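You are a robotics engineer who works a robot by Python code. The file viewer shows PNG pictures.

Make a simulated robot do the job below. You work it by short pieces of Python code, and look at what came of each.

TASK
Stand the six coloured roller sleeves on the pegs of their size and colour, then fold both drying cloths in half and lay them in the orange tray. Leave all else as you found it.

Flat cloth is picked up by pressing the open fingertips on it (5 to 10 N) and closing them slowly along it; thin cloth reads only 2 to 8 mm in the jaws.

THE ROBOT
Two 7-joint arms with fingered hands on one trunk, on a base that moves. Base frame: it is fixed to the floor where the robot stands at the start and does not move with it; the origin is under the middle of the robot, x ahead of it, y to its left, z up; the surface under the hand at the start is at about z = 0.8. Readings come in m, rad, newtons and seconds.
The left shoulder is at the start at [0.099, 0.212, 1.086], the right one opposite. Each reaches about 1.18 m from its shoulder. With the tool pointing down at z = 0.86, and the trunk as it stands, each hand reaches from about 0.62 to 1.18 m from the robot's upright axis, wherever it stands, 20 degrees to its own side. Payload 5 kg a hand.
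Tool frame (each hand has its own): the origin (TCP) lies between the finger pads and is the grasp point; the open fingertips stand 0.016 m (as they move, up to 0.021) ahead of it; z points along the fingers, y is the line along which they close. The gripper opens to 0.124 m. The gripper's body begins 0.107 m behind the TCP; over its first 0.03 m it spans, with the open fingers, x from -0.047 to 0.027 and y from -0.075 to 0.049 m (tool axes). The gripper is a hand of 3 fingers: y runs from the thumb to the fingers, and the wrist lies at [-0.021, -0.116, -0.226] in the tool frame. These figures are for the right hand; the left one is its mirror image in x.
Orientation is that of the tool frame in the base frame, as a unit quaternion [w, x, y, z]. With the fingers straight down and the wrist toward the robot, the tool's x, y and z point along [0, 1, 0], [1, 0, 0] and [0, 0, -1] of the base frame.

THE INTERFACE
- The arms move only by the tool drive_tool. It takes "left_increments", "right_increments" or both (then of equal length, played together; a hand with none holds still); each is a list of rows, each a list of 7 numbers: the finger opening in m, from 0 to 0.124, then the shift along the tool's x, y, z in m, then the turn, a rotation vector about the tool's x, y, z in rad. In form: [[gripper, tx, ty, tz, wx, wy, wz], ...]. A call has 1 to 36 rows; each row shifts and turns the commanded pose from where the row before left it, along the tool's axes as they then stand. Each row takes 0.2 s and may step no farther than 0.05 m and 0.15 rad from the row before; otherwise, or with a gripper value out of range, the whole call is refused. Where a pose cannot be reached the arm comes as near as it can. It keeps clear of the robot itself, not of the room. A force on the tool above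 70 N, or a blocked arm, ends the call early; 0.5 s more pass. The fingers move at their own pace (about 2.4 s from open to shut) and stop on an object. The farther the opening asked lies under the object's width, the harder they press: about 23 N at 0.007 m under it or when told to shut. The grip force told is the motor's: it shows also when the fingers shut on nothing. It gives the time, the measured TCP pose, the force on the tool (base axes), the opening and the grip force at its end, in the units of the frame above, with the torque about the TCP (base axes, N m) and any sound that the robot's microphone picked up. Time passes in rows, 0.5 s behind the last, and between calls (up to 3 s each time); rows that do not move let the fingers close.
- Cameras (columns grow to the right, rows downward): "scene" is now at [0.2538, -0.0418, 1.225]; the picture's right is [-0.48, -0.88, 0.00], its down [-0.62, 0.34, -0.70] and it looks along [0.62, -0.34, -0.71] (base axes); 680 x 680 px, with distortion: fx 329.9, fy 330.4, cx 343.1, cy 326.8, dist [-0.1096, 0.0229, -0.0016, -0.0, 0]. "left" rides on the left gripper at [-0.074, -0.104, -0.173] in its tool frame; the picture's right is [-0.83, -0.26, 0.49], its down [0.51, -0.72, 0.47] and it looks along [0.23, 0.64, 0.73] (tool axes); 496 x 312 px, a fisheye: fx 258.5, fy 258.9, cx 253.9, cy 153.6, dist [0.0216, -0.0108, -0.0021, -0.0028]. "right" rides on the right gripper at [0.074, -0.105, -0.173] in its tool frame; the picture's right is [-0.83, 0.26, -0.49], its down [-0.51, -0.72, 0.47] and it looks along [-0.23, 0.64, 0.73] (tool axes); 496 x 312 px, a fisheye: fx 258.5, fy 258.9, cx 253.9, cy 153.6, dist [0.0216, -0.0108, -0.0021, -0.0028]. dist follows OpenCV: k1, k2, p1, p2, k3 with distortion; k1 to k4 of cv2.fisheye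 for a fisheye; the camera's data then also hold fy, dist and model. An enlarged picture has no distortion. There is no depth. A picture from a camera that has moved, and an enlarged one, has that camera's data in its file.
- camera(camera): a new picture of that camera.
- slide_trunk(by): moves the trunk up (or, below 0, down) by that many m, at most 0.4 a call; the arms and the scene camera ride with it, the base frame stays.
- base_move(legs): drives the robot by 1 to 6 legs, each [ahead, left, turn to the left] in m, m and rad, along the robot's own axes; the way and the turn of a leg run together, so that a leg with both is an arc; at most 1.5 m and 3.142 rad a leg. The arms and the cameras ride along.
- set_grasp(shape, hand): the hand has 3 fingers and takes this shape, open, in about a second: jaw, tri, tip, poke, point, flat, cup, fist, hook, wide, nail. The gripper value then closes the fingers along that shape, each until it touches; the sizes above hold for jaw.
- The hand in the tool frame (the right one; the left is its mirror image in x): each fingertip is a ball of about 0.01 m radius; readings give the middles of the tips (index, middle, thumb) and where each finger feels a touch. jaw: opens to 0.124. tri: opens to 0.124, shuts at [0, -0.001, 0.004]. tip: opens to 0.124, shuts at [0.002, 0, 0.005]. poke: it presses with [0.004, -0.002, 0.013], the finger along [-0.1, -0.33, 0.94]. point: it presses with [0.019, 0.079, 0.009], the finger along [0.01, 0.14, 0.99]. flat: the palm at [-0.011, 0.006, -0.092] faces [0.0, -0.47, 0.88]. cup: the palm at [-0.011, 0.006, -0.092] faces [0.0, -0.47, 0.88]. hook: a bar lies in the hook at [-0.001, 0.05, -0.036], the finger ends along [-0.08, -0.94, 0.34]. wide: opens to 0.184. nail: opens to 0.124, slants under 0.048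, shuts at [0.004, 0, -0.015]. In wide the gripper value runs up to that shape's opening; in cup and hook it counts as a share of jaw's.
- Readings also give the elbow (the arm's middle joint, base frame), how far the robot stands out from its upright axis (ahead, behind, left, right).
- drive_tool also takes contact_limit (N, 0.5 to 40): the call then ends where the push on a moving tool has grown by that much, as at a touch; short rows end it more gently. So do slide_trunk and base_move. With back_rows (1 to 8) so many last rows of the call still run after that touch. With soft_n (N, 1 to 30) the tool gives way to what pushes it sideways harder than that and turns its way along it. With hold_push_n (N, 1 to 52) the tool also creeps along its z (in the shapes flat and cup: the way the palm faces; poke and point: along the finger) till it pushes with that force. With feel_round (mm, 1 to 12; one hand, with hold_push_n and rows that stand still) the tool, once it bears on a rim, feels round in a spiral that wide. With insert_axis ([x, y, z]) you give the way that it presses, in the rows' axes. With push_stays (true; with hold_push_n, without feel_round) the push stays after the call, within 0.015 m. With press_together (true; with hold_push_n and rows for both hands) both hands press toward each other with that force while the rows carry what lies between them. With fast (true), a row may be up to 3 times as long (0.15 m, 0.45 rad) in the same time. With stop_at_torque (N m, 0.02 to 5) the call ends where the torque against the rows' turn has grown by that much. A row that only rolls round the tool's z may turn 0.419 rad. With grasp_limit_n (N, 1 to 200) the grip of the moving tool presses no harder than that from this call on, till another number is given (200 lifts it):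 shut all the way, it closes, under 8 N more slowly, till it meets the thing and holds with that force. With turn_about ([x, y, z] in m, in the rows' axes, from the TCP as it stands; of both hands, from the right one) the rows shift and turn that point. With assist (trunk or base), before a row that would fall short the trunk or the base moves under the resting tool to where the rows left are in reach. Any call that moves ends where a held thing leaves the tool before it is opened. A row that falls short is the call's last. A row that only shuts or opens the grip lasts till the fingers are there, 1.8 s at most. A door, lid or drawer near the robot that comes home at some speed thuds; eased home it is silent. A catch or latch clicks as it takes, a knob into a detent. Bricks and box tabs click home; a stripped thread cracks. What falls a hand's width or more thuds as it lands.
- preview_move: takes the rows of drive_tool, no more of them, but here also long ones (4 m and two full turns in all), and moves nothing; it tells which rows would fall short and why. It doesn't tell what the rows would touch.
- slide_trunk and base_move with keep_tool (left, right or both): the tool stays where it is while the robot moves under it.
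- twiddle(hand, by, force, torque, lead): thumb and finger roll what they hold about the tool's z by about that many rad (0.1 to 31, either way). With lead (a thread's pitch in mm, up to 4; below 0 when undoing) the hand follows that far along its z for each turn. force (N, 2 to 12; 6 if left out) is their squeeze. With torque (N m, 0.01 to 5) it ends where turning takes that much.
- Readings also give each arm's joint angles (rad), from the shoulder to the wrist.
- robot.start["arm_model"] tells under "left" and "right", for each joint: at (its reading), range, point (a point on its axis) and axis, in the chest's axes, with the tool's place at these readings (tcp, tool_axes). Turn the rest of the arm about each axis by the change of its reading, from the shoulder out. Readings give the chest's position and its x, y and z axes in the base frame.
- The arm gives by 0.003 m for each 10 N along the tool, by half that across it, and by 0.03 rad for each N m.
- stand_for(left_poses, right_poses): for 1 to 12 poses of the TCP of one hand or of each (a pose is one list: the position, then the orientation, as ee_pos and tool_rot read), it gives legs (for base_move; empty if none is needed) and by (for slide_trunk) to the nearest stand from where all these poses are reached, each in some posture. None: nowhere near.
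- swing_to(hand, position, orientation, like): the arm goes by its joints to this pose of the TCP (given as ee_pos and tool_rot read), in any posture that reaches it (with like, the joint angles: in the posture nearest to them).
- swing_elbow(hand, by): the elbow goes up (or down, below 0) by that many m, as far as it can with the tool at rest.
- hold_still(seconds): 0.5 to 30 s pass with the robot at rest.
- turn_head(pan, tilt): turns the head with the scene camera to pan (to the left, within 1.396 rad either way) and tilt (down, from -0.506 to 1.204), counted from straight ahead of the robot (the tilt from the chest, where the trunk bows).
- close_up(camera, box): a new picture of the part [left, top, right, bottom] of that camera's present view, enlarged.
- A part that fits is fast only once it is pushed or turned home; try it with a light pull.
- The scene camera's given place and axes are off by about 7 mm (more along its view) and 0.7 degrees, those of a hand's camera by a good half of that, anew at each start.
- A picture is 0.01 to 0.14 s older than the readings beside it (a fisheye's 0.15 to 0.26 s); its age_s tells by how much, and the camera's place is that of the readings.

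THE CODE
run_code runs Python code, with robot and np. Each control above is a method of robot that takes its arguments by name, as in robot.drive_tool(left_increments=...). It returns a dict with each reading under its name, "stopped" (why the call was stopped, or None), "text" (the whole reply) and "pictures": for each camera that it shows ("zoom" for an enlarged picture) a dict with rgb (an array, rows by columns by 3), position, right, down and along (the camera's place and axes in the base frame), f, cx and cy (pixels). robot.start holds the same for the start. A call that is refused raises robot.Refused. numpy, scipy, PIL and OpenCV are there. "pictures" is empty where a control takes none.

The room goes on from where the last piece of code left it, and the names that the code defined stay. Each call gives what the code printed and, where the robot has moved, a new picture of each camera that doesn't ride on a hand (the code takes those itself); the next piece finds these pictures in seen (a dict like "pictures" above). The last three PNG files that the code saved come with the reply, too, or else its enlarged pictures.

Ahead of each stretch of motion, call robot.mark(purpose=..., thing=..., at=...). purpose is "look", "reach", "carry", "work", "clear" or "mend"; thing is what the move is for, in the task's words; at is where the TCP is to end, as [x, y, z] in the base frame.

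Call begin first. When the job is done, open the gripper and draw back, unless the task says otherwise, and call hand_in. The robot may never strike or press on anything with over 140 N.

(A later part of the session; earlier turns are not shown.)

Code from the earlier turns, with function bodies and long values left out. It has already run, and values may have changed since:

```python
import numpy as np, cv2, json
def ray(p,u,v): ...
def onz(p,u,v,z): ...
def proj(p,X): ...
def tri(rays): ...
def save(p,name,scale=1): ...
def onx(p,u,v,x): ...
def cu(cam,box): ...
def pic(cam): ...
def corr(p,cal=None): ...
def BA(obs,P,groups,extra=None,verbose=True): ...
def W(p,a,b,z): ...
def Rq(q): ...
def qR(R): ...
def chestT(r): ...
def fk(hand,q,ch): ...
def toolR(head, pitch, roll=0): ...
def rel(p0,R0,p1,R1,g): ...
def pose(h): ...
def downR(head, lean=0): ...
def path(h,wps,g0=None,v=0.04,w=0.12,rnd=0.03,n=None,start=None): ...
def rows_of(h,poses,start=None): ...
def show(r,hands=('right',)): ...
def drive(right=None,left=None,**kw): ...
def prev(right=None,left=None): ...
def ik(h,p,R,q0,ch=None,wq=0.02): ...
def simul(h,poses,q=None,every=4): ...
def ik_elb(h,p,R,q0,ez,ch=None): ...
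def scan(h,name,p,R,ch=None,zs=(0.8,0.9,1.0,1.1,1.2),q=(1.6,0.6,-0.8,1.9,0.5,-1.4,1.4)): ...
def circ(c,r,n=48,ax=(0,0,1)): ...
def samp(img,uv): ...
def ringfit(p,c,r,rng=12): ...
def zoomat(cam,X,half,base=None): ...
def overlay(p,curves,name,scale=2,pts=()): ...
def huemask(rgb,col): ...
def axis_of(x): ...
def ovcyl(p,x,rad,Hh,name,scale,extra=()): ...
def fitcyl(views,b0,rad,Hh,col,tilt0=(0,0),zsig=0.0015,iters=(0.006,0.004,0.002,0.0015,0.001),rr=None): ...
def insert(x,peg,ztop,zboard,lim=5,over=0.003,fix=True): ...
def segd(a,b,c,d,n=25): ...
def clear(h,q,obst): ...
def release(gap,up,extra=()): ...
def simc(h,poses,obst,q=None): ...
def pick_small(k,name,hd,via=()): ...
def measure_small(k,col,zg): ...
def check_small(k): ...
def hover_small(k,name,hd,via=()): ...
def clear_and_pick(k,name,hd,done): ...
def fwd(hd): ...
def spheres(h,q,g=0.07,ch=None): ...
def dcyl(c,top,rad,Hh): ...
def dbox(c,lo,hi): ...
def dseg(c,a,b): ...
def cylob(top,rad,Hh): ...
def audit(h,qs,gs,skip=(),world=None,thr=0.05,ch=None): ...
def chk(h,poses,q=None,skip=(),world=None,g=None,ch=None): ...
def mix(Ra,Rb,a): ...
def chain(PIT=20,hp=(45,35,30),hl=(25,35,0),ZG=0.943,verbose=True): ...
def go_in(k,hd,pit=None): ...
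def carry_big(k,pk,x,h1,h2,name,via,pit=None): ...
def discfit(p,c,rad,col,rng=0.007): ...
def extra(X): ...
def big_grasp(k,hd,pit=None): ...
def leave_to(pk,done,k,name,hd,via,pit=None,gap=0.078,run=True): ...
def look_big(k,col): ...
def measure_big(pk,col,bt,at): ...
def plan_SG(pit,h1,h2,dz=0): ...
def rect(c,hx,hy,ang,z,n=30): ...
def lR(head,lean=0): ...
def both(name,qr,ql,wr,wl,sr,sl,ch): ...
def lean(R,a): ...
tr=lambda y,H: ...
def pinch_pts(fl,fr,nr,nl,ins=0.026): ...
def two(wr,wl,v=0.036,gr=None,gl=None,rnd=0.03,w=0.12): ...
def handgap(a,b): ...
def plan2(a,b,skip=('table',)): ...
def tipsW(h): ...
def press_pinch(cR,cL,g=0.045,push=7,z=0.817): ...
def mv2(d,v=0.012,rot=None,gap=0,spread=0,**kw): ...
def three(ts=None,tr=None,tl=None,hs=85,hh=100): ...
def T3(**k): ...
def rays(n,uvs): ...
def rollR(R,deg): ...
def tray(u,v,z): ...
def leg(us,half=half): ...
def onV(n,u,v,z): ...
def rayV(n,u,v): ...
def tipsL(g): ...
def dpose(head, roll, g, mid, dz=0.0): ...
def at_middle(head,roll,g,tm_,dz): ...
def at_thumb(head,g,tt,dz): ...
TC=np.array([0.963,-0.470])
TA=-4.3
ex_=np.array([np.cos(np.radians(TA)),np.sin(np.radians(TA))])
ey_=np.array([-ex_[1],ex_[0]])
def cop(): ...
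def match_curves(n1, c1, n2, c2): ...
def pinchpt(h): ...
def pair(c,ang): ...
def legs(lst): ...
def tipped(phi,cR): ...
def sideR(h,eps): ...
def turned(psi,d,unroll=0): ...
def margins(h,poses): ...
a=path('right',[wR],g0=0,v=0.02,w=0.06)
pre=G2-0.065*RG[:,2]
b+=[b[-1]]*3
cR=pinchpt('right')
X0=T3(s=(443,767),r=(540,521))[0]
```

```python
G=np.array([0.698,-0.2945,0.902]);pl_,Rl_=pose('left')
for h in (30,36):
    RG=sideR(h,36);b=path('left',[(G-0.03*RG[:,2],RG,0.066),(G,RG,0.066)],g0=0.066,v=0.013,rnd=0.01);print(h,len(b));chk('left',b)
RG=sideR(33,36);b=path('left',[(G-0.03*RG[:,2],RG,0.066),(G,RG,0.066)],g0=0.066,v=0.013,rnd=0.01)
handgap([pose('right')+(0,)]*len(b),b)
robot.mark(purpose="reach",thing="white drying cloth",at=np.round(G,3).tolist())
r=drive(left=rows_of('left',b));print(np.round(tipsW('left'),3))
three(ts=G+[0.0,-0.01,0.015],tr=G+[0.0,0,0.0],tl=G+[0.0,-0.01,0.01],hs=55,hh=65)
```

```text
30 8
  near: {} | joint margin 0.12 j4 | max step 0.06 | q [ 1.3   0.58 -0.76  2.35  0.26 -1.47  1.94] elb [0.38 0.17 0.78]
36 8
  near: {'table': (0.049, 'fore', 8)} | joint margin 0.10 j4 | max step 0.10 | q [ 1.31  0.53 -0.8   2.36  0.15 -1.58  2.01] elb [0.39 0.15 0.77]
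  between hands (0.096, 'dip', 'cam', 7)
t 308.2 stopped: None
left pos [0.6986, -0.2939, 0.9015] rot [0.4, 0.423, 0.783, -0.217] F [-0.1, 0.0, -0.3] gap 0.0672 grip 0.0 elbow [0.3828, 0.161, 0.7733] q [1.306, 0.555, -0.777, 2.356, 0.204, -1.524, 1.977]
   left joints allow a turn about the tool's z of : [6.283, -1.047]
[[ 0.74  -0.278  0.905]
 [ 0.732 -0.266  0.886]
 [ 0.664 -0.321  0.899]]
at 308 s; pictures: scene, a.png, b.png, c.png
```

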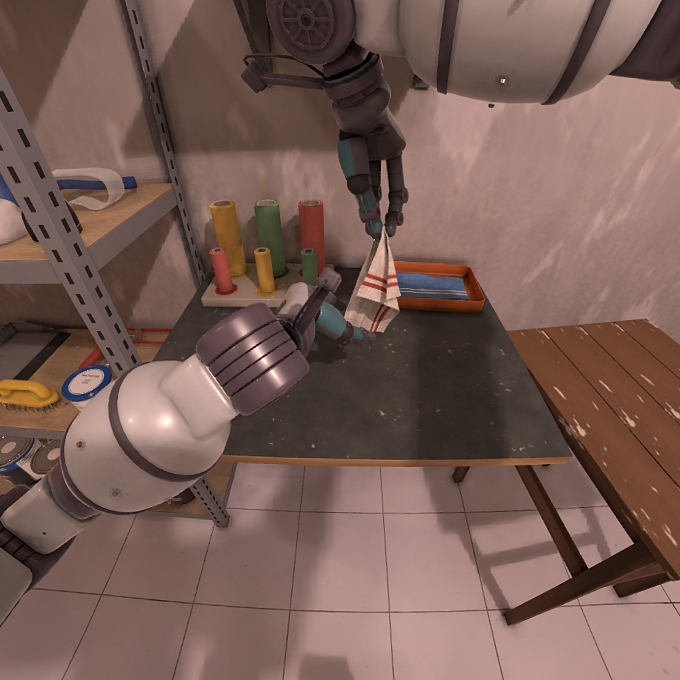

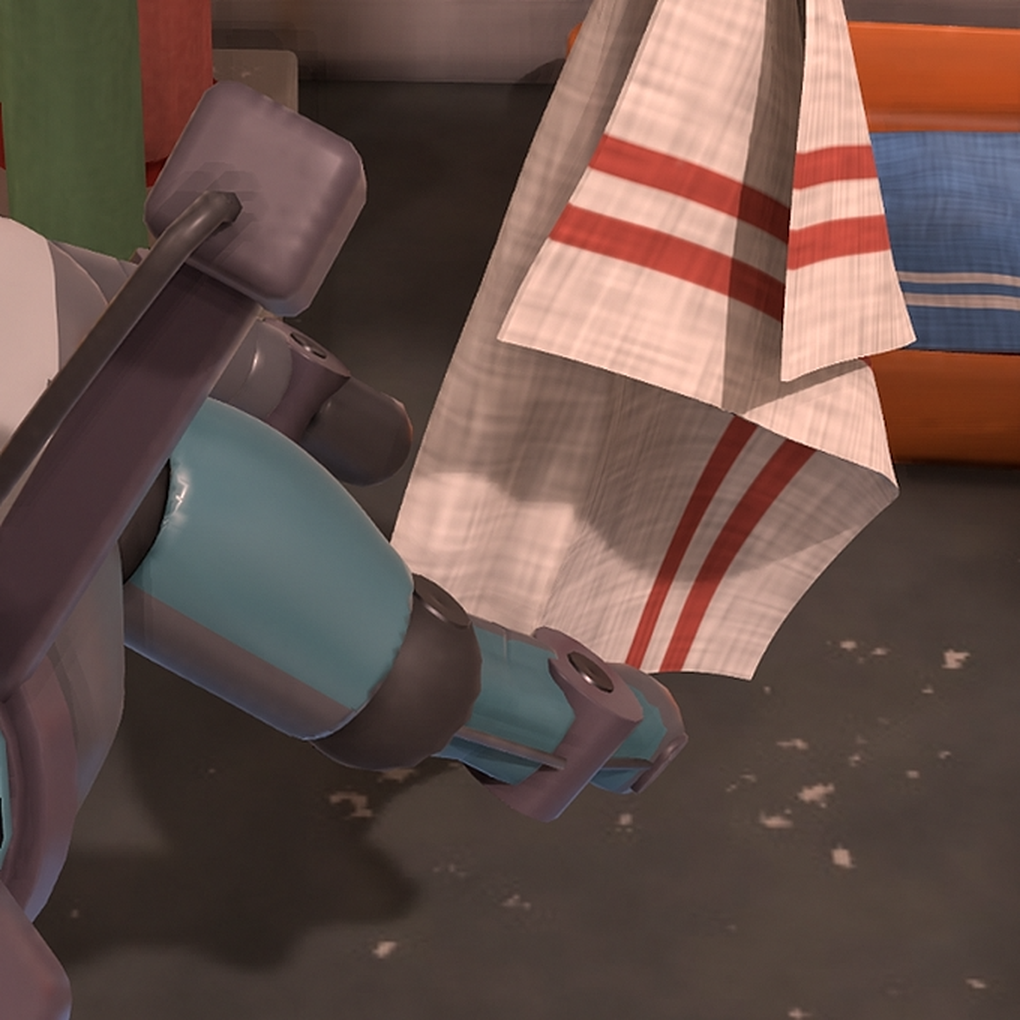

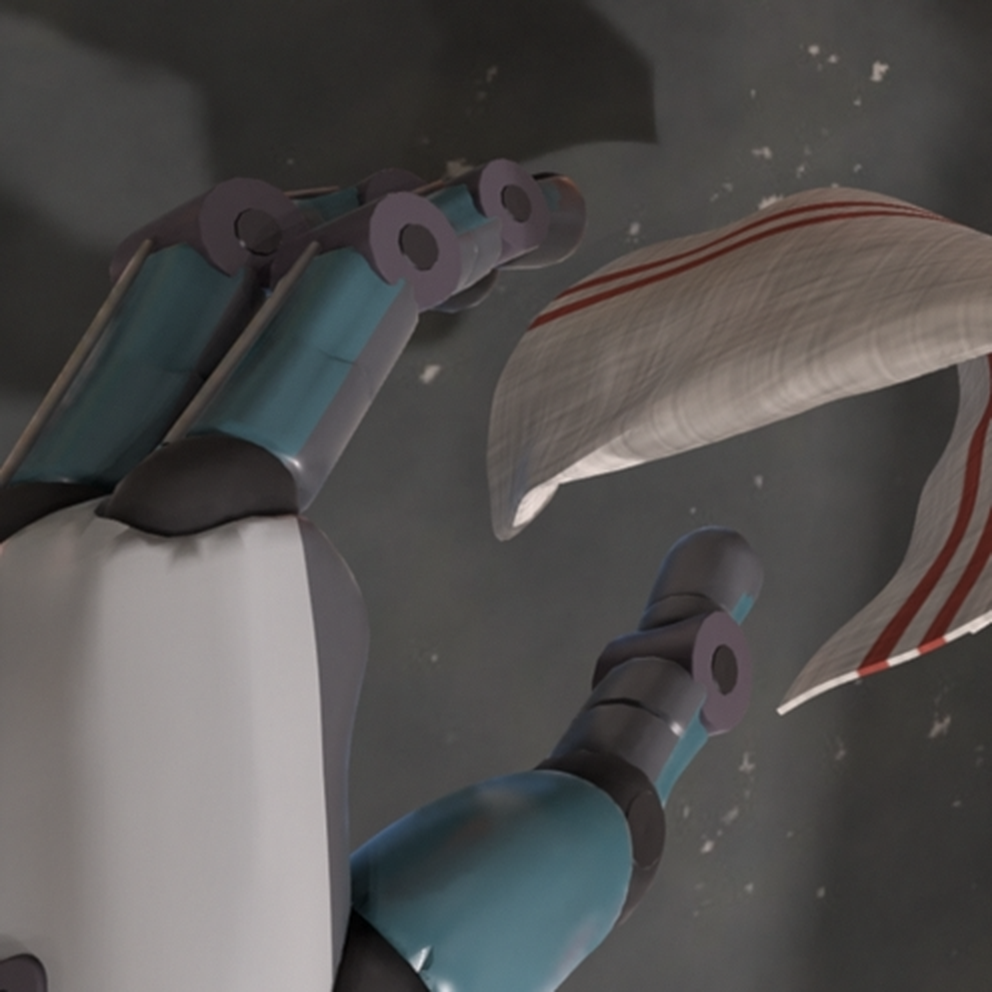

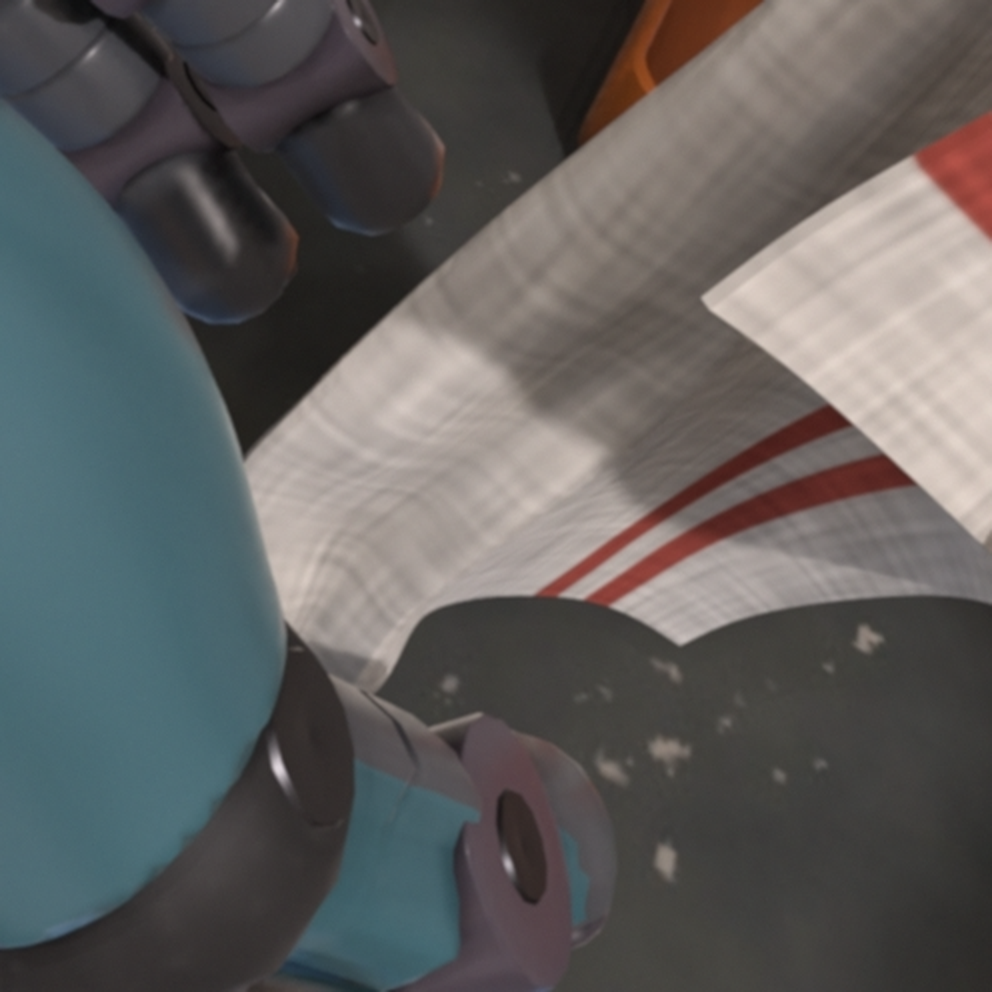

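```python
r=drive(left=[[0,0,0,0,0,0,0]]*4);print(r['left_fingertips'])
three(ts=G+[0.0,-0.015,0.015],tr=G+[0.0,0,0.0],tl=G+[0.01,-0.02,0.0],hs=55,hh=65)
```

```text
t 311.1 stopped: None
left pos [0.6985, -0.2934, 0.9015] rot [0.399, 0.423, 0.784, -0.217] F [-0.1, 0.4, 0.3] gap 0.0 grip 23.3 elbow [0.3828, 0.161, 0.7733] q [1.306, 0.555, -0.777, 2.356, 0.202, -1.524, 1.979]
   left_mean force : [0.01, 0.1, -0.05]
   right_mean force : [0.07, -0.15, -0.16]
   left joints allow a turn about the tool's z of : [6.283, -1.047]
[[-0.0087, 0.0038, 0.0054], [0.0166, 0.0032, 0.0034], [0.0005, -0.0132, 0.0041]]
at 311 s; pictures: scene, a.png, b.png, c.png
```

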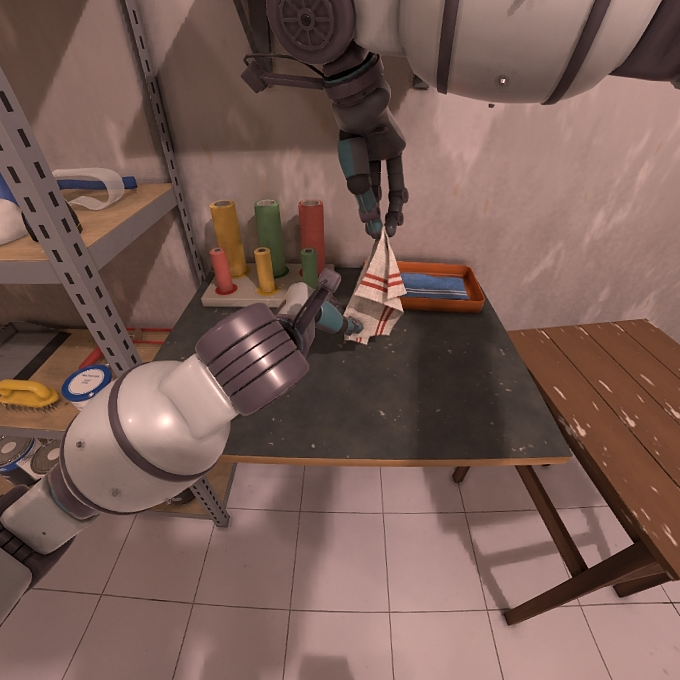

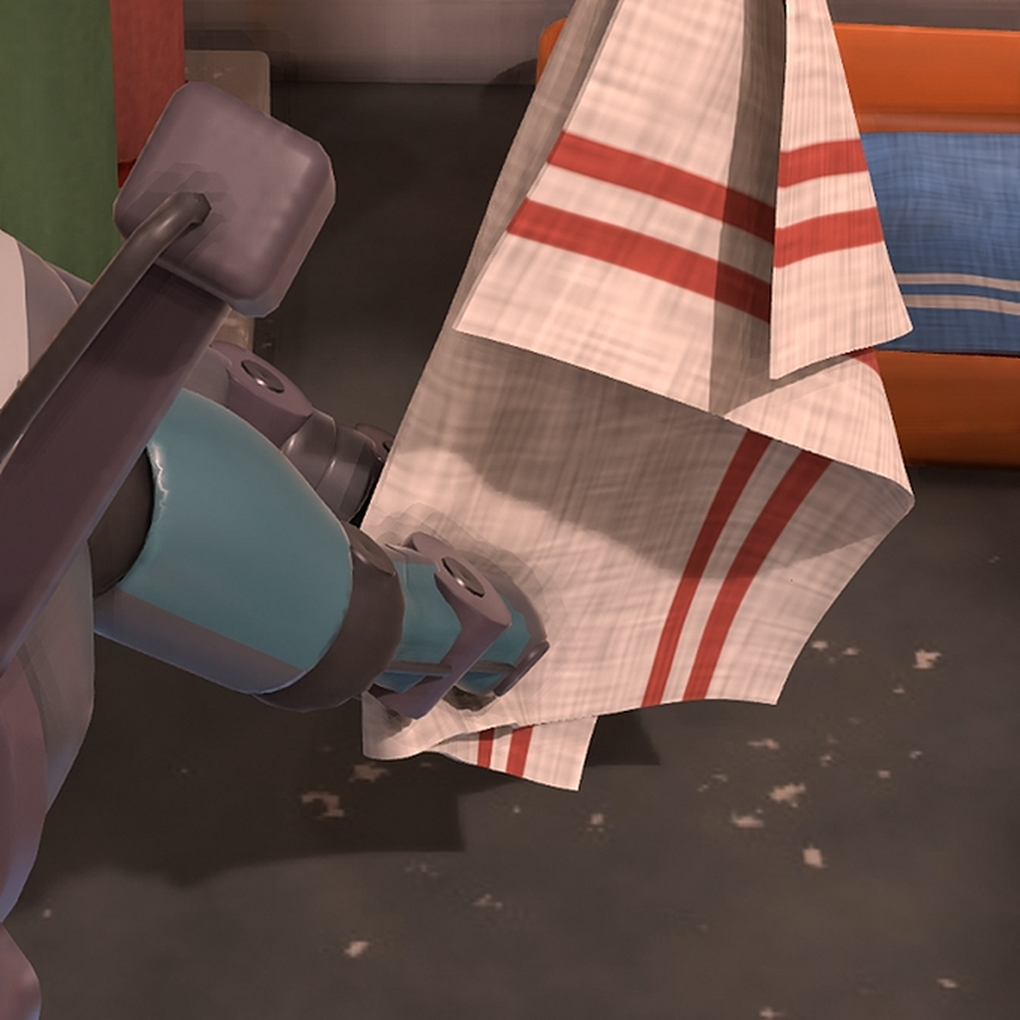

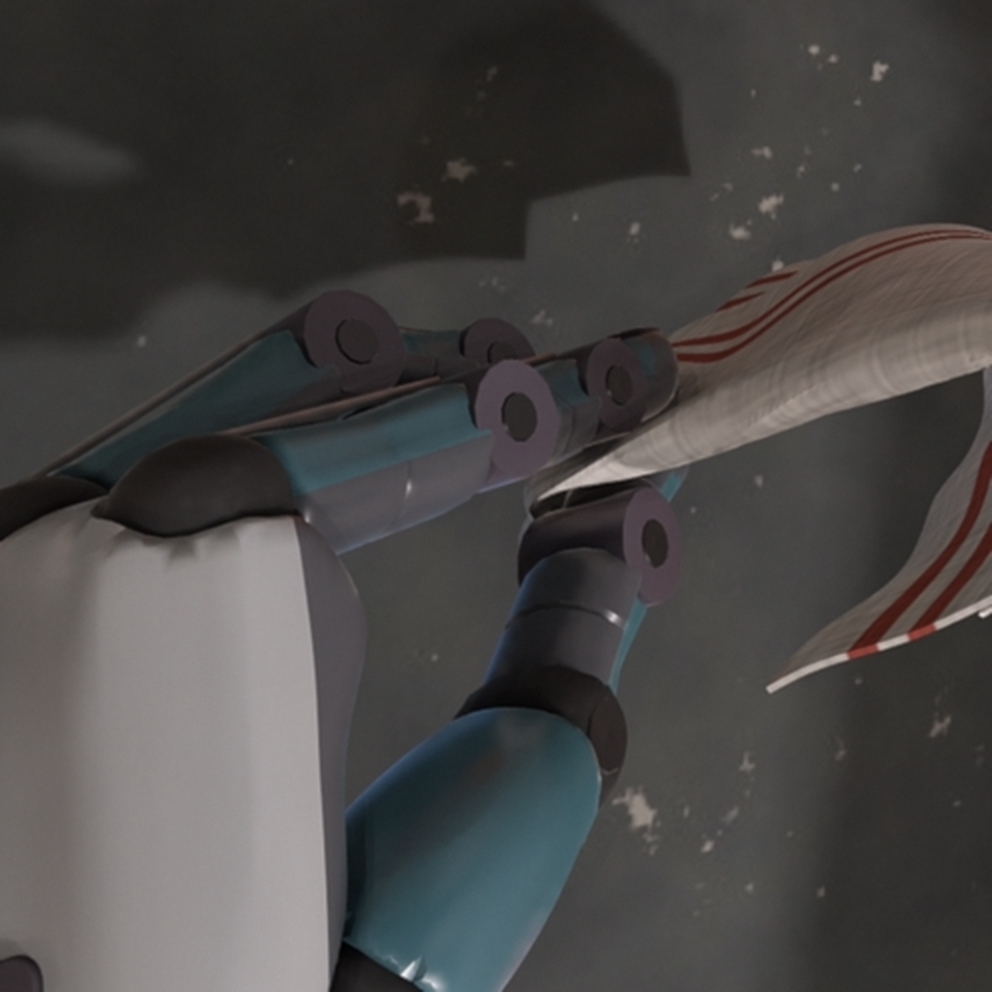

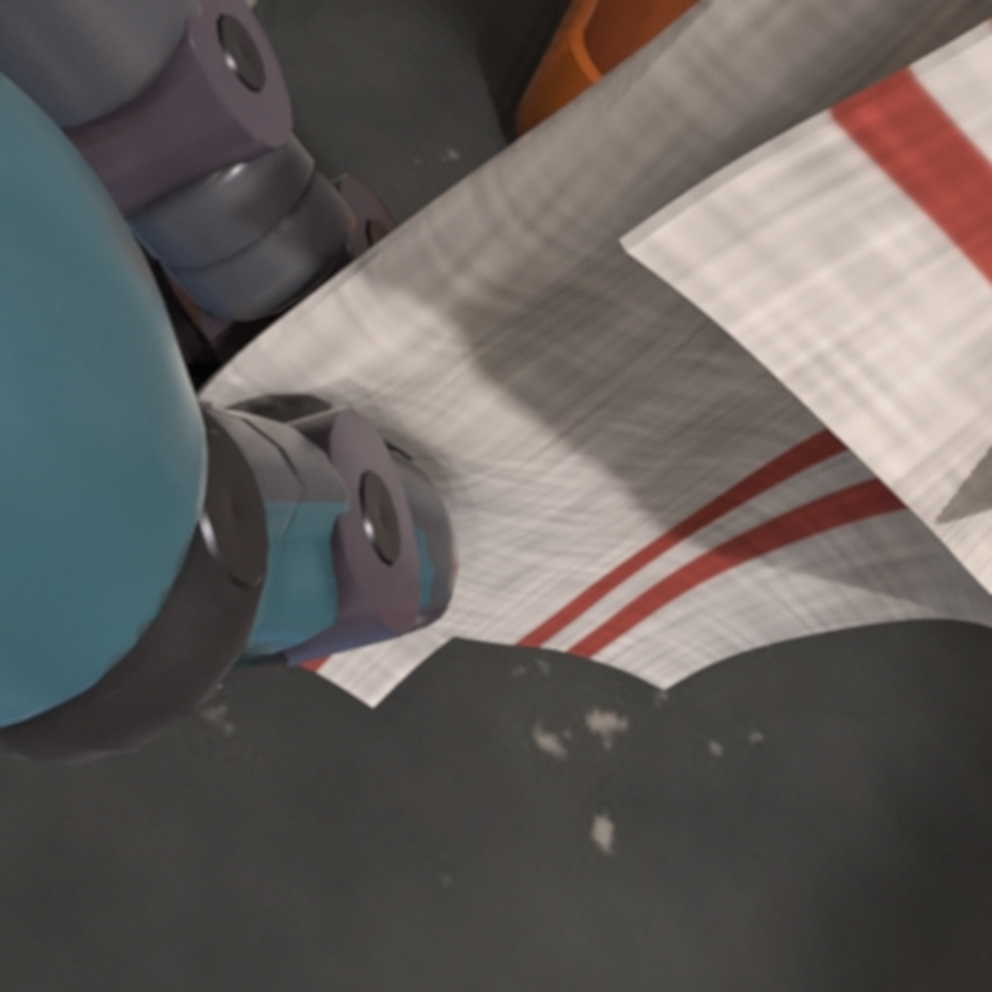

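```python
nc=T3(s=(776,704),l=(665,689));fc=T3(s=(578,790),l=(373,708));print(nc,fc,np.linalg.norm(nc[0]-fc[0]))
pl_,Rl_=pose('left');print('in tool axes',Rl_.T@(nc[0]-pl_),Rl_.T@(fc[0]-pl_))
print('apex in tool',Rl_.T@(np.array([0.674,-0.285,0.884])-pl_))
print('right pinch in left tool',Rl_.T@(pinchpt('right')-pl_),np.linalg.norm(pinchpt('right')-pinchpt('left')))
```

```text
(array([ 0.7378, -0.3682,  0.8411]), array([0.7, 0.7])) (array([ 0.7132, -0.3259,  0.8387]), array([0.3, 0.3])) 0.04903809509519086
in tool axes [-0.0005 -0.008   0.1036] [ 0.0301 -0.0054  0.0654]
apex in tool [ 0.0262 -0.0158 -0.0062]
right pinch in left tool [-0.1486 -0.0117 -0.0645] 0.16591253809218037
at 311 s; pictures: none, as the robot has not moved
```

```python
prC,RrC=pose('right');plC,RlC=pose('left');cRC=pinchpt('right');offR=RrC.T@(cRC-prC)
FL=rollR(downR(TA-10,0),7);FR=rollR(downR(TA+9,2),17)
def both(uL,zL,uR,zR,vL=0.082,sp=0.155,RL_=None,RR_=None):
    RL_=FL if RL_ is None else RL_;RR_=FR if RR_ is None else RR_
    return (tray(uR,vL-sp,zR)-RR_@offR,RR_,0),(tray(uL,vL,zL),RL_,0)
eR,eL=both(-0.19,0.922,-0.187,0.942)
d0=cRC-plC;d1=eR[0]+FR@offR-eL[0];print(np.linalg.norm(d0),np.linalg.norm(d1))
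N=20;t=np.linspace(0,1,N+1)[1:];s=t*t*(3-2*t)
a=[];b=[]
om=np.arccos(d0@d1/np.linalg.norm(d0)/np.linalg.norm(d1))
for k in s:
    n=(np.sin((1-k)*om)*d0/np.linalg.norm(d0)+np.sin(k*om)*d1/np.linalg.norm(d1))/np.sin(om)
    L=np.linalg.norm(d0)+(np.linalg.norm(d1)-np.linalg.norm(d0))*min(1,k*4)
    pL_=plC+(eL[0]-plC)*k+np.array([-0.02,0.02,0.02])*np.sin(np.pi*k)
    RL_=mix(RlC,FL,k);RR_=mix(RrC,FR,k)
    a.append((pL_+n*L-RR_@offR,RR_,0));b.append((pL_,RL_,0))
chk('right',a);chk('left',b);handgap(a,b);prev(right=rows_of('right',a),left=rows_of('left',b))
print(np.abs(np.array(rows_of('left',b))[:,4:]).max())
```

```text
0.16243075754040637 0.15631378697990775
  near: {} | joint margin 0.10 j6 | max step 0.08 | q [ 2.34  1.13 -1.6   1.93  1.37 -0.96  0.89] elb [ 0.33 -0.91  1.12]
  near: {'table': (0.032, 'elbow', 8)} | joint margin 0.16 j4 | max step 0.08 | q [ 1.94  0.31 -1.11  1.78  0.75 -1.73  0.9 ] elb [0.55 0.04 0.98]
  between hands (0.032, 'cam', 'cam', 18)
every row is in reach
left fingertips at the last pose, as now bent (base frame): [[0.781, -0.384, 0.918], [0.785, -0.361, 0.921], [0.768, -0.372, 0.92]]
right fingertips at the last pose, as now bent (base frame): [[0.771, -0.52, 0.946], [0.778, -0.542, 0.938], [0.764, -0.53, 0.944]]
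0.07491279724098752
at 312 s; pictures: scene
```

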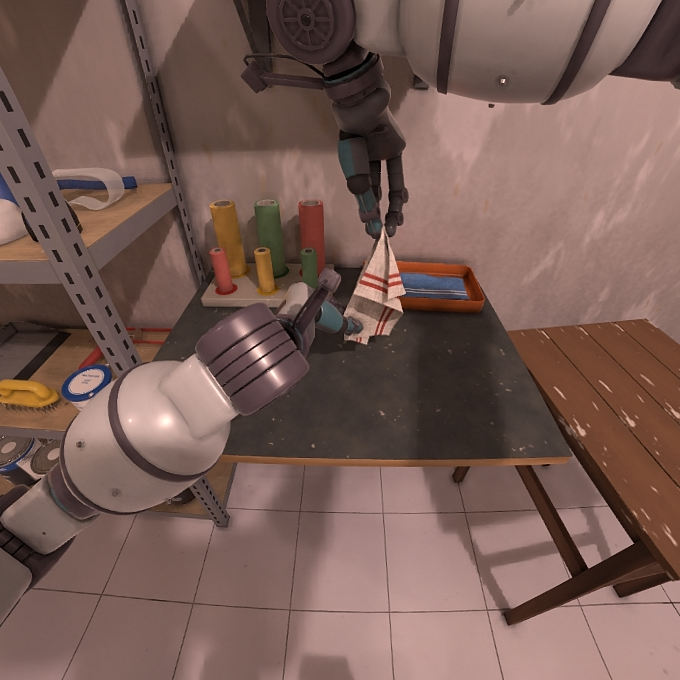

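```python
a=[];b=[]
for k in s:
    n=(np.sin((1-k)*om)*d0/np.linalg.norm(d0)+np.sin(k*om)*d1/np.linalg.norm(d1))/np.sin(om)
    L=np.linalg.norm(d0)+(np.linalg.norm(d1)-np.linalg.norm(d0))*min(1,k*4)
    pL_=plC+(eL[0]-plC)*k**2+np.array([-0.015,0.015,0.025])*np.sin(np.pi*k)
    RL_=mix(RlC,FL,k);RR_=mix(RrC,FR,k)
    a.append((pL_+n*L-RR_@offR,RR_,0));b.append((pL_,RL_,0))
chk('right',a);chk('left',b);handgap(a,b)
robot.mark(purpose="carry",thing="white drying cloth",at=np.round(eL[0],3).tolist())
r=drive(right=rows_of('right',a),left=rows_of('left',b));print(pinchpt('right'),pinchpt('left'))
c=(pinchpt('right')+pinchpt('left'))/2
three(ts=c-[0,0,0.04],tr=c+[0,0.04,-0.05],tl=c+[0,-0.04,-0.05],hs=95,hh=120)
```

```text
near: {} | joint margin 0.10 j6 | max step 0.08 | q [ 2.33  1.13 -1.6   1.93  1.37 -0.96  0.89] elb [ 0.33 -0.91  1.12]
  near: {'table': (0.045, 'elbow', 10)} | joint margin 0.16 j4 | max step 0.08 | q [ 1.93  0.31 -1.11  1.78  0.75 -1.73  0.9 ] elb [0.55 0.04 0.98]
  between hands (0.032, 'cam', 'cam', 18)
t 316.5 stopped: None
right pos [0.7761, -0.5272, 0.9452] rot [-0.095, 0.67, 0.727, 0.112] F [-0.5, -0.3, -0.6] gap 0.0 grip 22.7 elbow [0.3257, -0.9118, 1.1153] q [2.321, 1.133, -1.578, 1.937, 1.358, -0.972, 0.901]
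left pos [0.7796, -0.3754, 0.9244] rot [-0.038, 0.788, 0.612, 0.047] F [0.8, 0.0, 0.5] gap 0.0 grip 22.9 elbow [0.5547, 0.0448, 0.9776] q [1.936, 0.305, -1.115, 1.777, 0.749, -1.731, 0.904]
   left joints allow a turn about the tool's z of : [3.665, -1.047]
   right joints allow a turn about the tool's z of : [2.443, -3.491]
[ 0.7694 -0.5288  0.9427] [ 0.7761 -0.3724  0.9206]
at 317 s; pictures: scene, a.png, b.png, c.png
```

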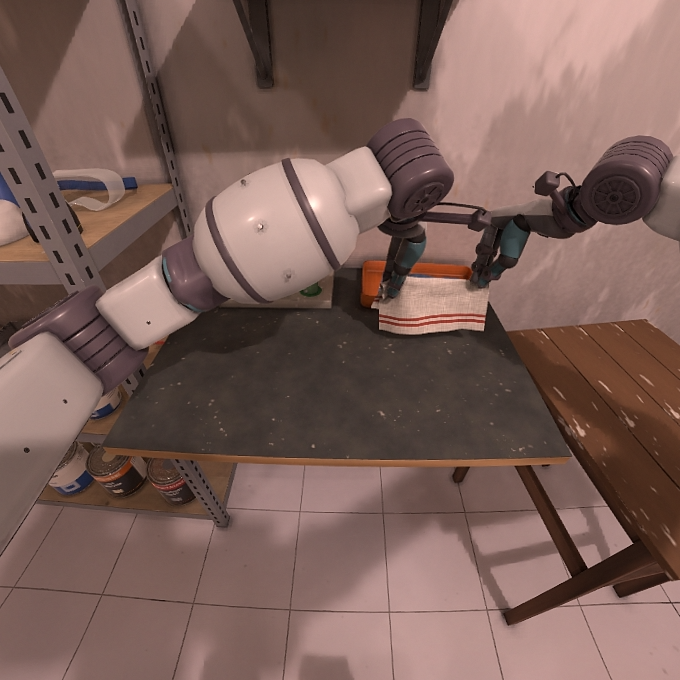

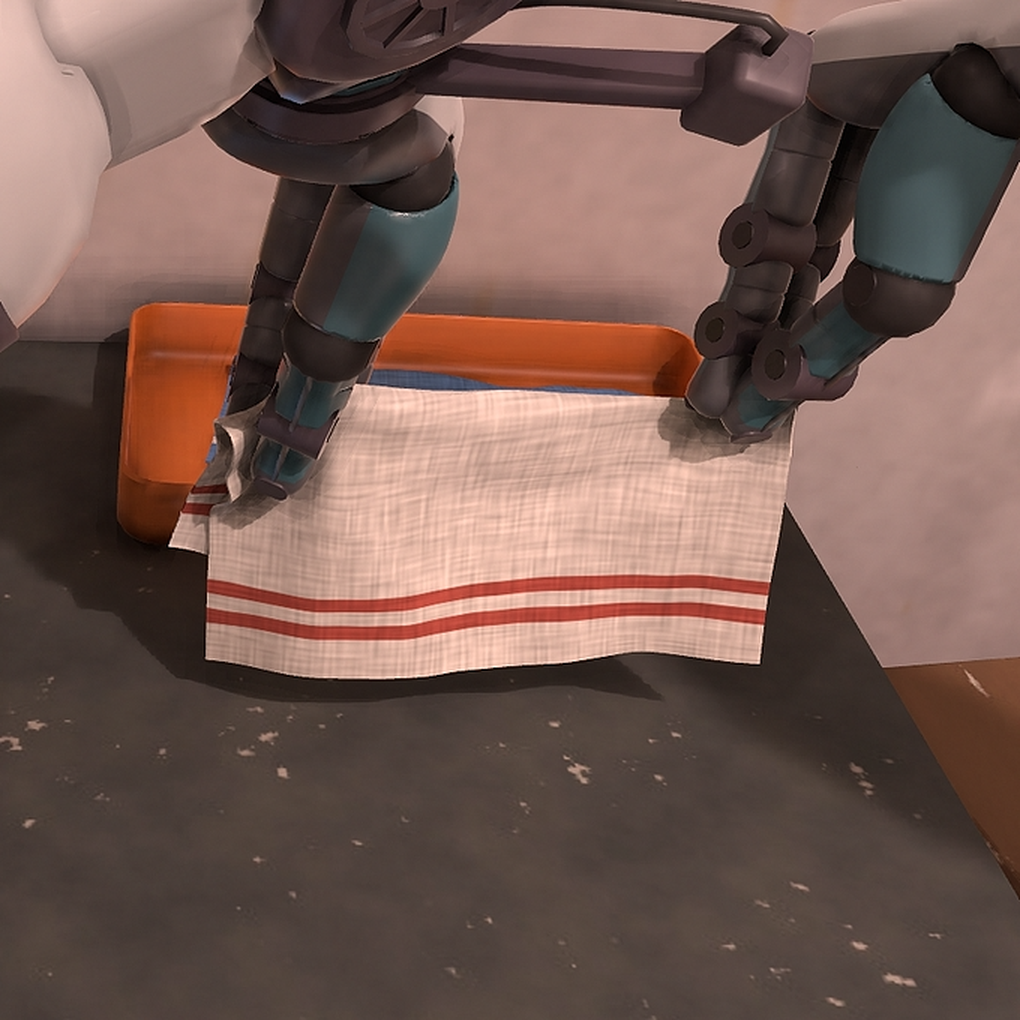

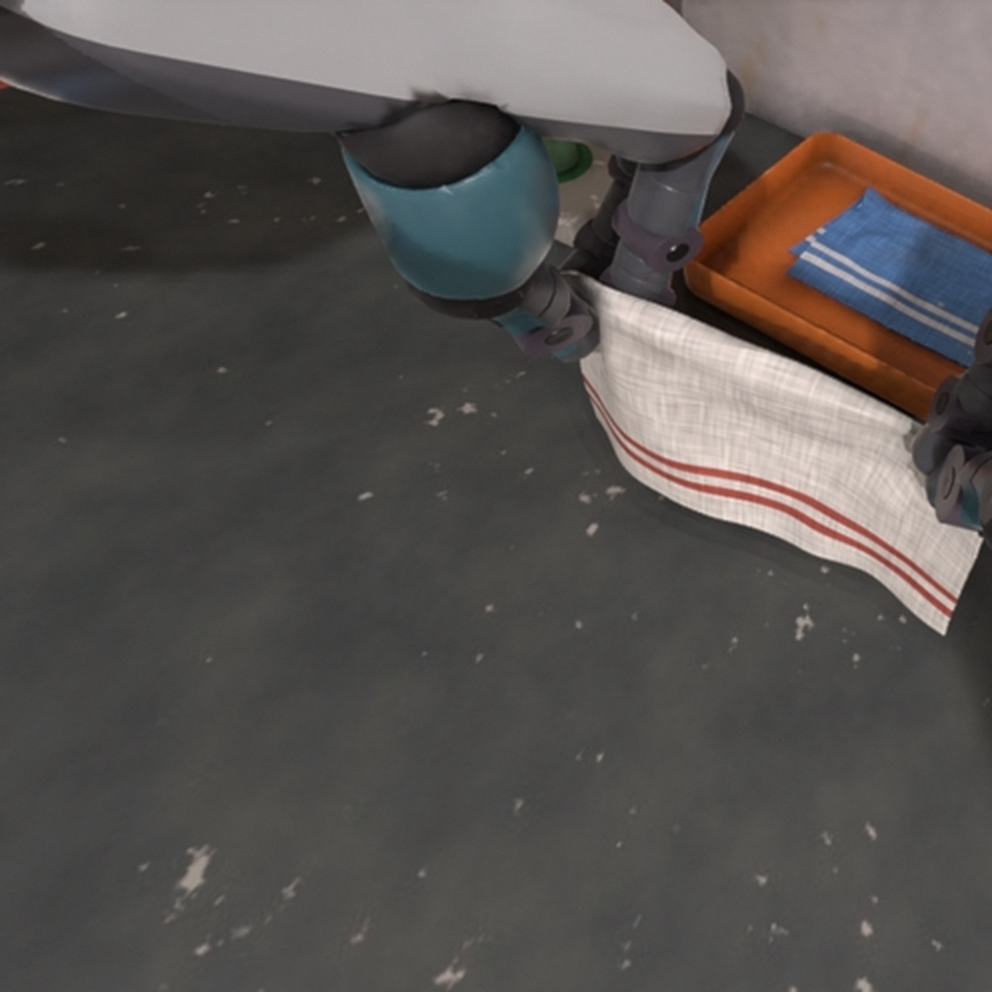

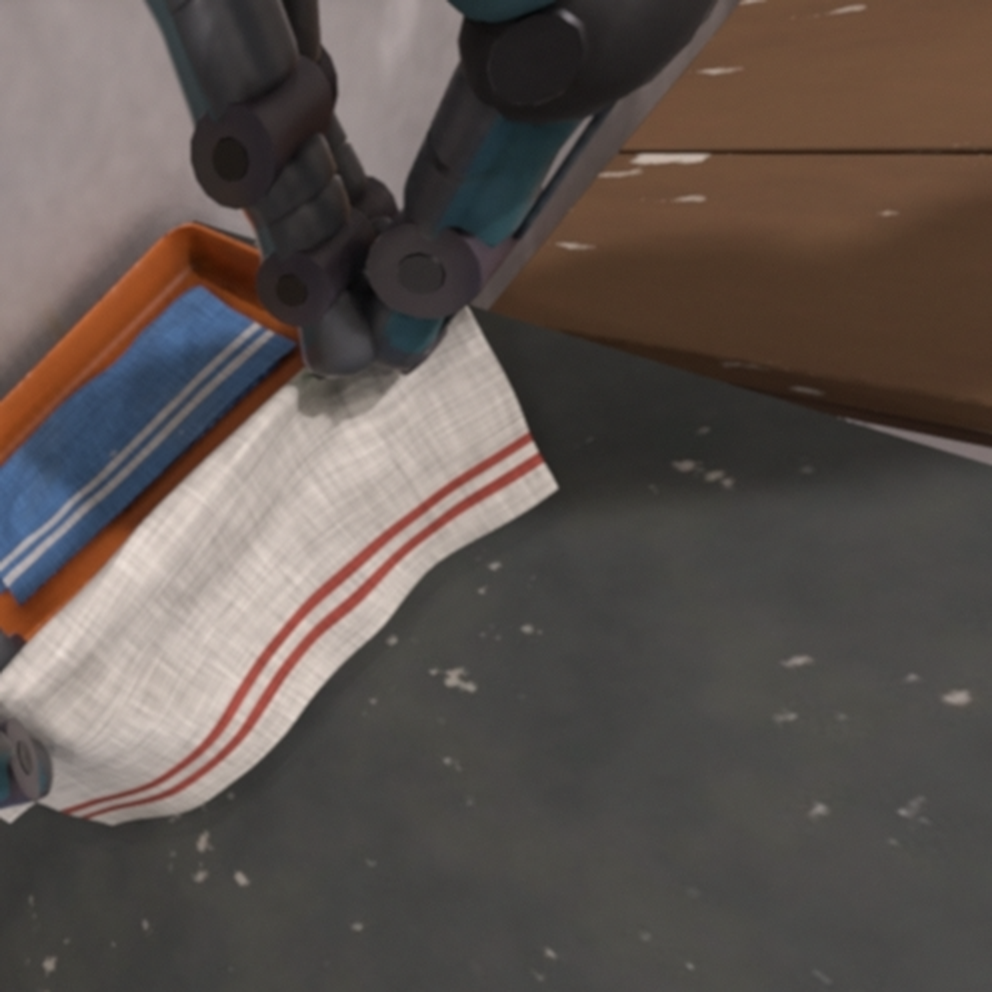

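```python
ps=[both(*x) for x in[(-0.15,0.897,-0.147,0.917),(-0.11,0.877,-0.107,0.897),(-0.07,0.868,-0.067,0.886),(-0.02,0.854,-0.017,0.868)]]
a,b=two([p[0] for p in ps],[p[1] for p in ps],v=0.02,gr=0,gl=0,rnd=0.02)
print(len(a));chk('right',a,skip=('table',));chk('left',b,skip=('table',));handgap(a,b)
robot.mark(purpose="carry",thing="white drying cloth",at=np.round(tray(0.018,0.082,0.838),3).tolist())
r=drive(right=rows_of('right',a),left=rows_of('left',b));print(pinchpt('right'),pinchpt('left'))
c=(pinchpt('right')+pinchpt('left'))/2
three(ts=c-[0.02,0,0.03],tr=c+[-0.03,0.04,-0.04],tl=c+[-0.03,-0.04,-0.04],hs=80,hh=120)
```

```text
13
  near: {} | joint margin 0.58 j4 | max step 0.06 | q [ 2.2   0.86 -1.59  1.41  1.47 -0.82  0.6 ] elb [ 0.44 -0.83  1.09]
  near: {} | joint margin 0.28 j6 | max step 0.07 | q [ 1.95  0.17 -1.16  1.23  0.7  -1.39  0.66] elb [ 0.57 -0.03  0.98]
  between hands (0.029, 'cam', 'cam', 0)
t 319.8 stopped: None
right pos [0.9461, -0.5411, 0.8717] rot [-0.096, 0.666, 0.731, 0.113] F [-0.2, 1.0, -0.2] gap 0.0 grip 23.6 elbow [0.4334, -0.8368, 1.0855] q [2.208, 0.86, -1.602, 1.408, 1.485, -0.815, 0.588]
left pos [0.9496, -0.3867, 0.8537] rot [-0.037, 0.788, 0.613, 0.05] F [0.7, -0.7, 0.0] gap 0.0 grip 23.2 elbow [0.5651, -0.0283, 0.9774] q [1.944, 0.164, -1.15, 1.237, 0.693, -1.396, 0.663]
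   left joints allow a turn about the tool's z of : [1.571, -1.047]
   right joints allow a turn about the tool's z of : [2.443, -1.571]
[ 0.9394 -0.5428  0.8692] [ 0.9461 -0.3837  0.8499]
at 320 s; pictures: scene, a.png, b.png, c.png
```

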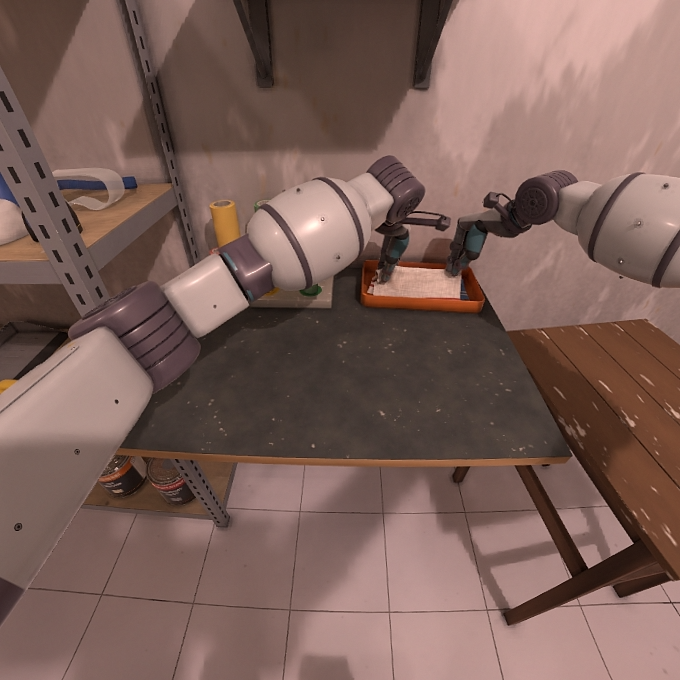

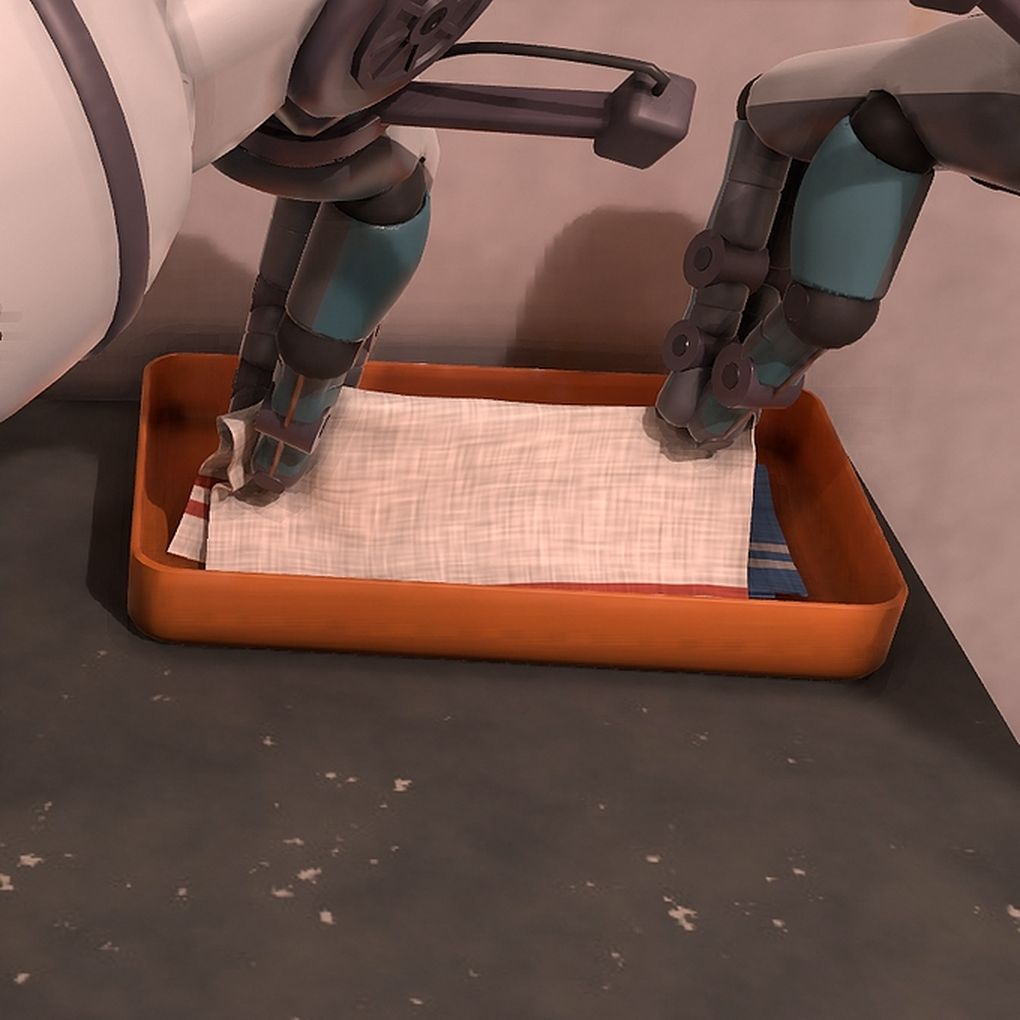

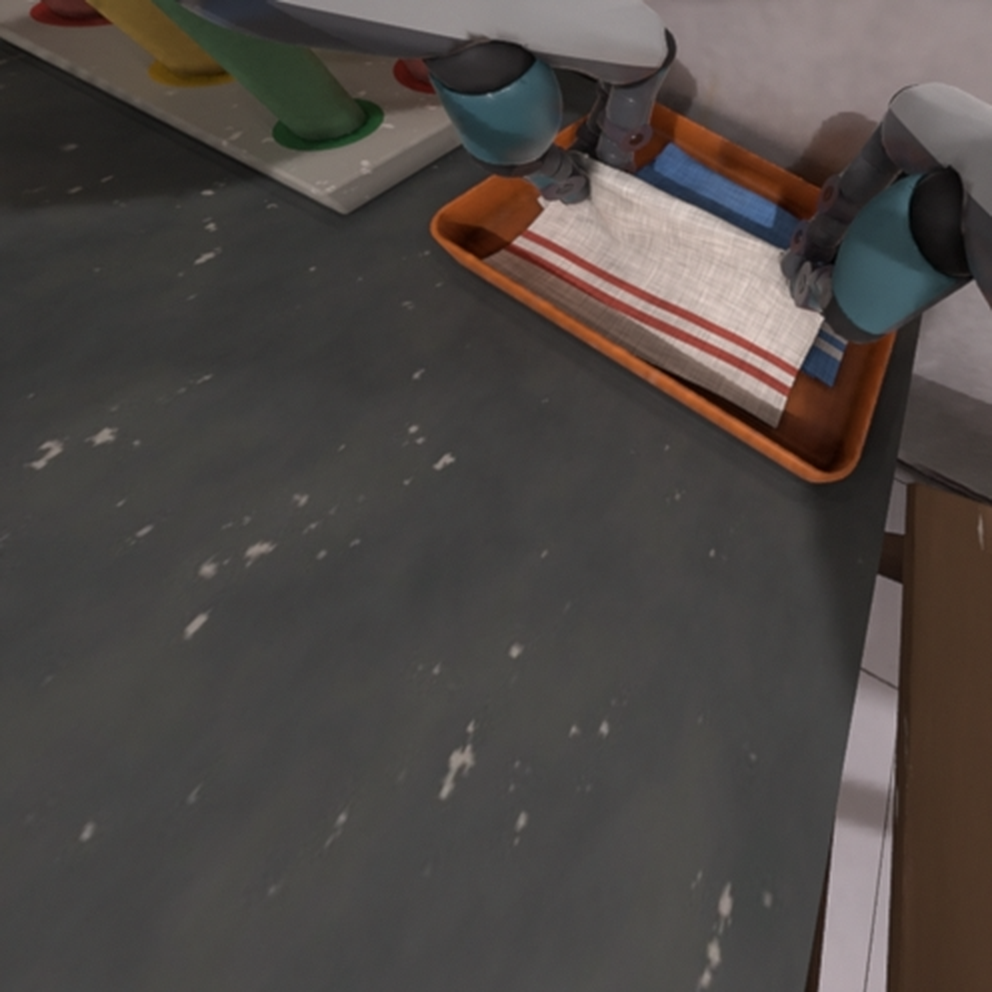

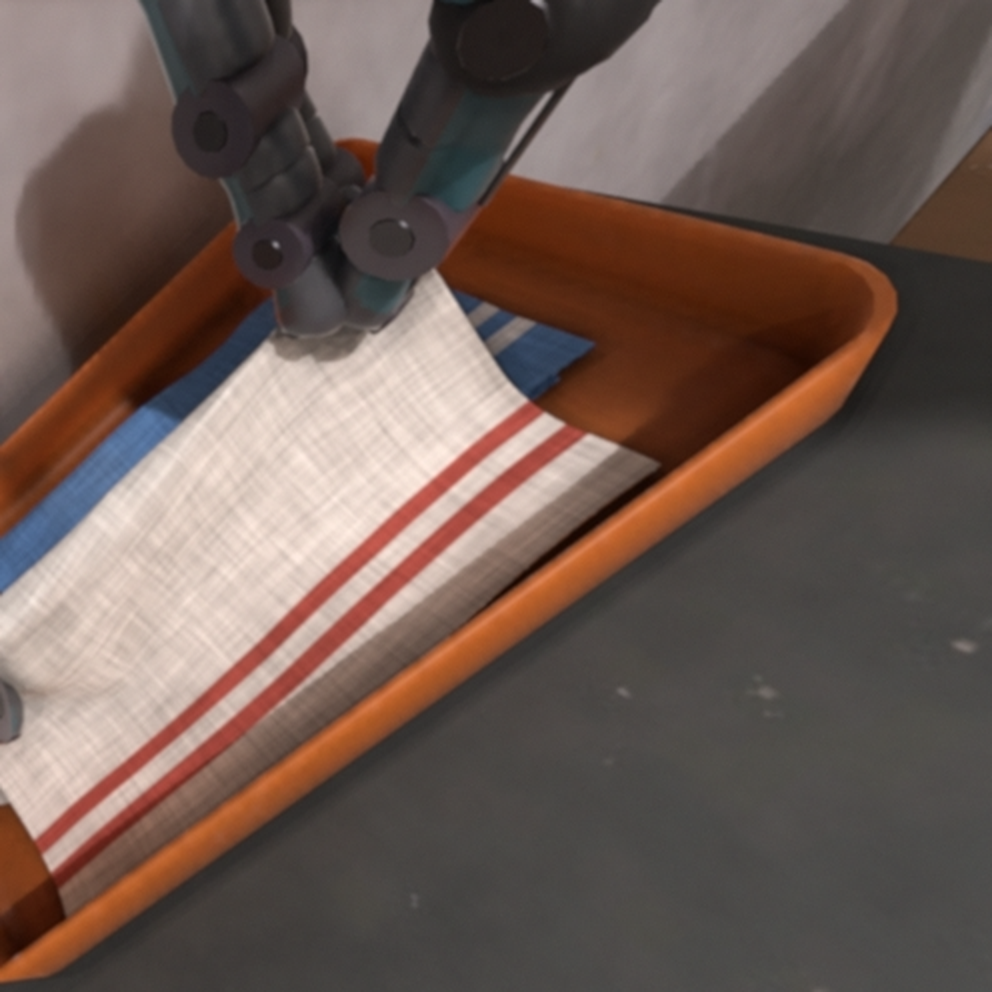

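```python
def uv(X): d=np.array(X[:2])-TC;return np.round([d@ex_,d@ey_,X[2]],4)
print('top right',uv(T3(r=(777,427),l=(661,466))[0]),'bottom-left',[uv(onV('s',166,552,z)) for z in(0.803,0.81)],'top-left',uv(onV('r',482,260,0.803)))
ps=[both(0.0,0.845,0.004,0.854,vL=0.075),both(0.016,0.838,0.024,0.842,vL=0.068)]
a,b=two([p[0] for p in ps],[p[1] for p in ps],v=0.009,gr=0,gl=0,rnd=0.01)
print(len(a));chk('right',a,skip=('table',));chk('left',b,skip=('table',))
r=drive(right=rows_of('right',a),left=rows_of('left',b));print(uv(pinchpt('right')),uv(pinchpt('left')))
c=(pinchpt('right')+pinchpt('left'))/2
three(ts=c-[0.03,0,0.02],tr=c+[-0.04,0.05,-0.03],tl=c+[-0.04,-0.05,-0.03],hs=80,hh=100)
```

```text
top right [-0.0796 -0.0955  0.8036] bottom-left [array([-0.0312,  0.1271,  0.803 ]), array([-0.042 ,  0.1274,  0.81  ])] top-left [-0.083   0.1183  0.803 ]
9
  near: {'wall': (0.011, 'mcp', 9)} | joint margin 0.76 j1 | max step 0.03 | q [ 2.16  0.79 -1.59  1.24  1.55 -0.79  0.46] elb [ 0.46 -0.81  1.07]
  near: {'wall': (0.021, 'mcp', 9)} | joint margin 0.49 j2 | max step 0.03 | q [ 1.96  0.09 -1.16  1.06  0.69 -1.32  0.6 ] elb [ 0.57 -0.07  0.99]
t 325.1 stopped: None
right pos [0.9887, -0.5563, 0.8425] rot [-0.096, 0.669, 0.728, 0.112] F [-0.6, -0.1, -0.3] gap 0.0 grip 22.9 elbow [0.4557, -0.8057, 1.0686] q [2.155, 0.785, -1.569, 1.234, 1.541, -0.796, 0.463]
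left pos [0.983, -0.4015, 0.8395] rot [-0.036, 0.788, 0.613, 0.051] F [0.0, -0.3, 0.3] gap 0.0 grip 22.8 elbow [0.5687, -0.0612, 0.9867] q [1.967, 0.091, -1.168, 1.065, 0.7, -1.312, 0.614]
   left joints allow a turn about the tool's z of : [1.222, -1.047]
   right joints allow a turn about the tool's z of : [2.094, -1.222]
[ 0.0256 -0.0863  0.84  ] [0.0111 0.0725 0.8357]
at 325 s; pictures: scene, a.png, b.png, c.png
```

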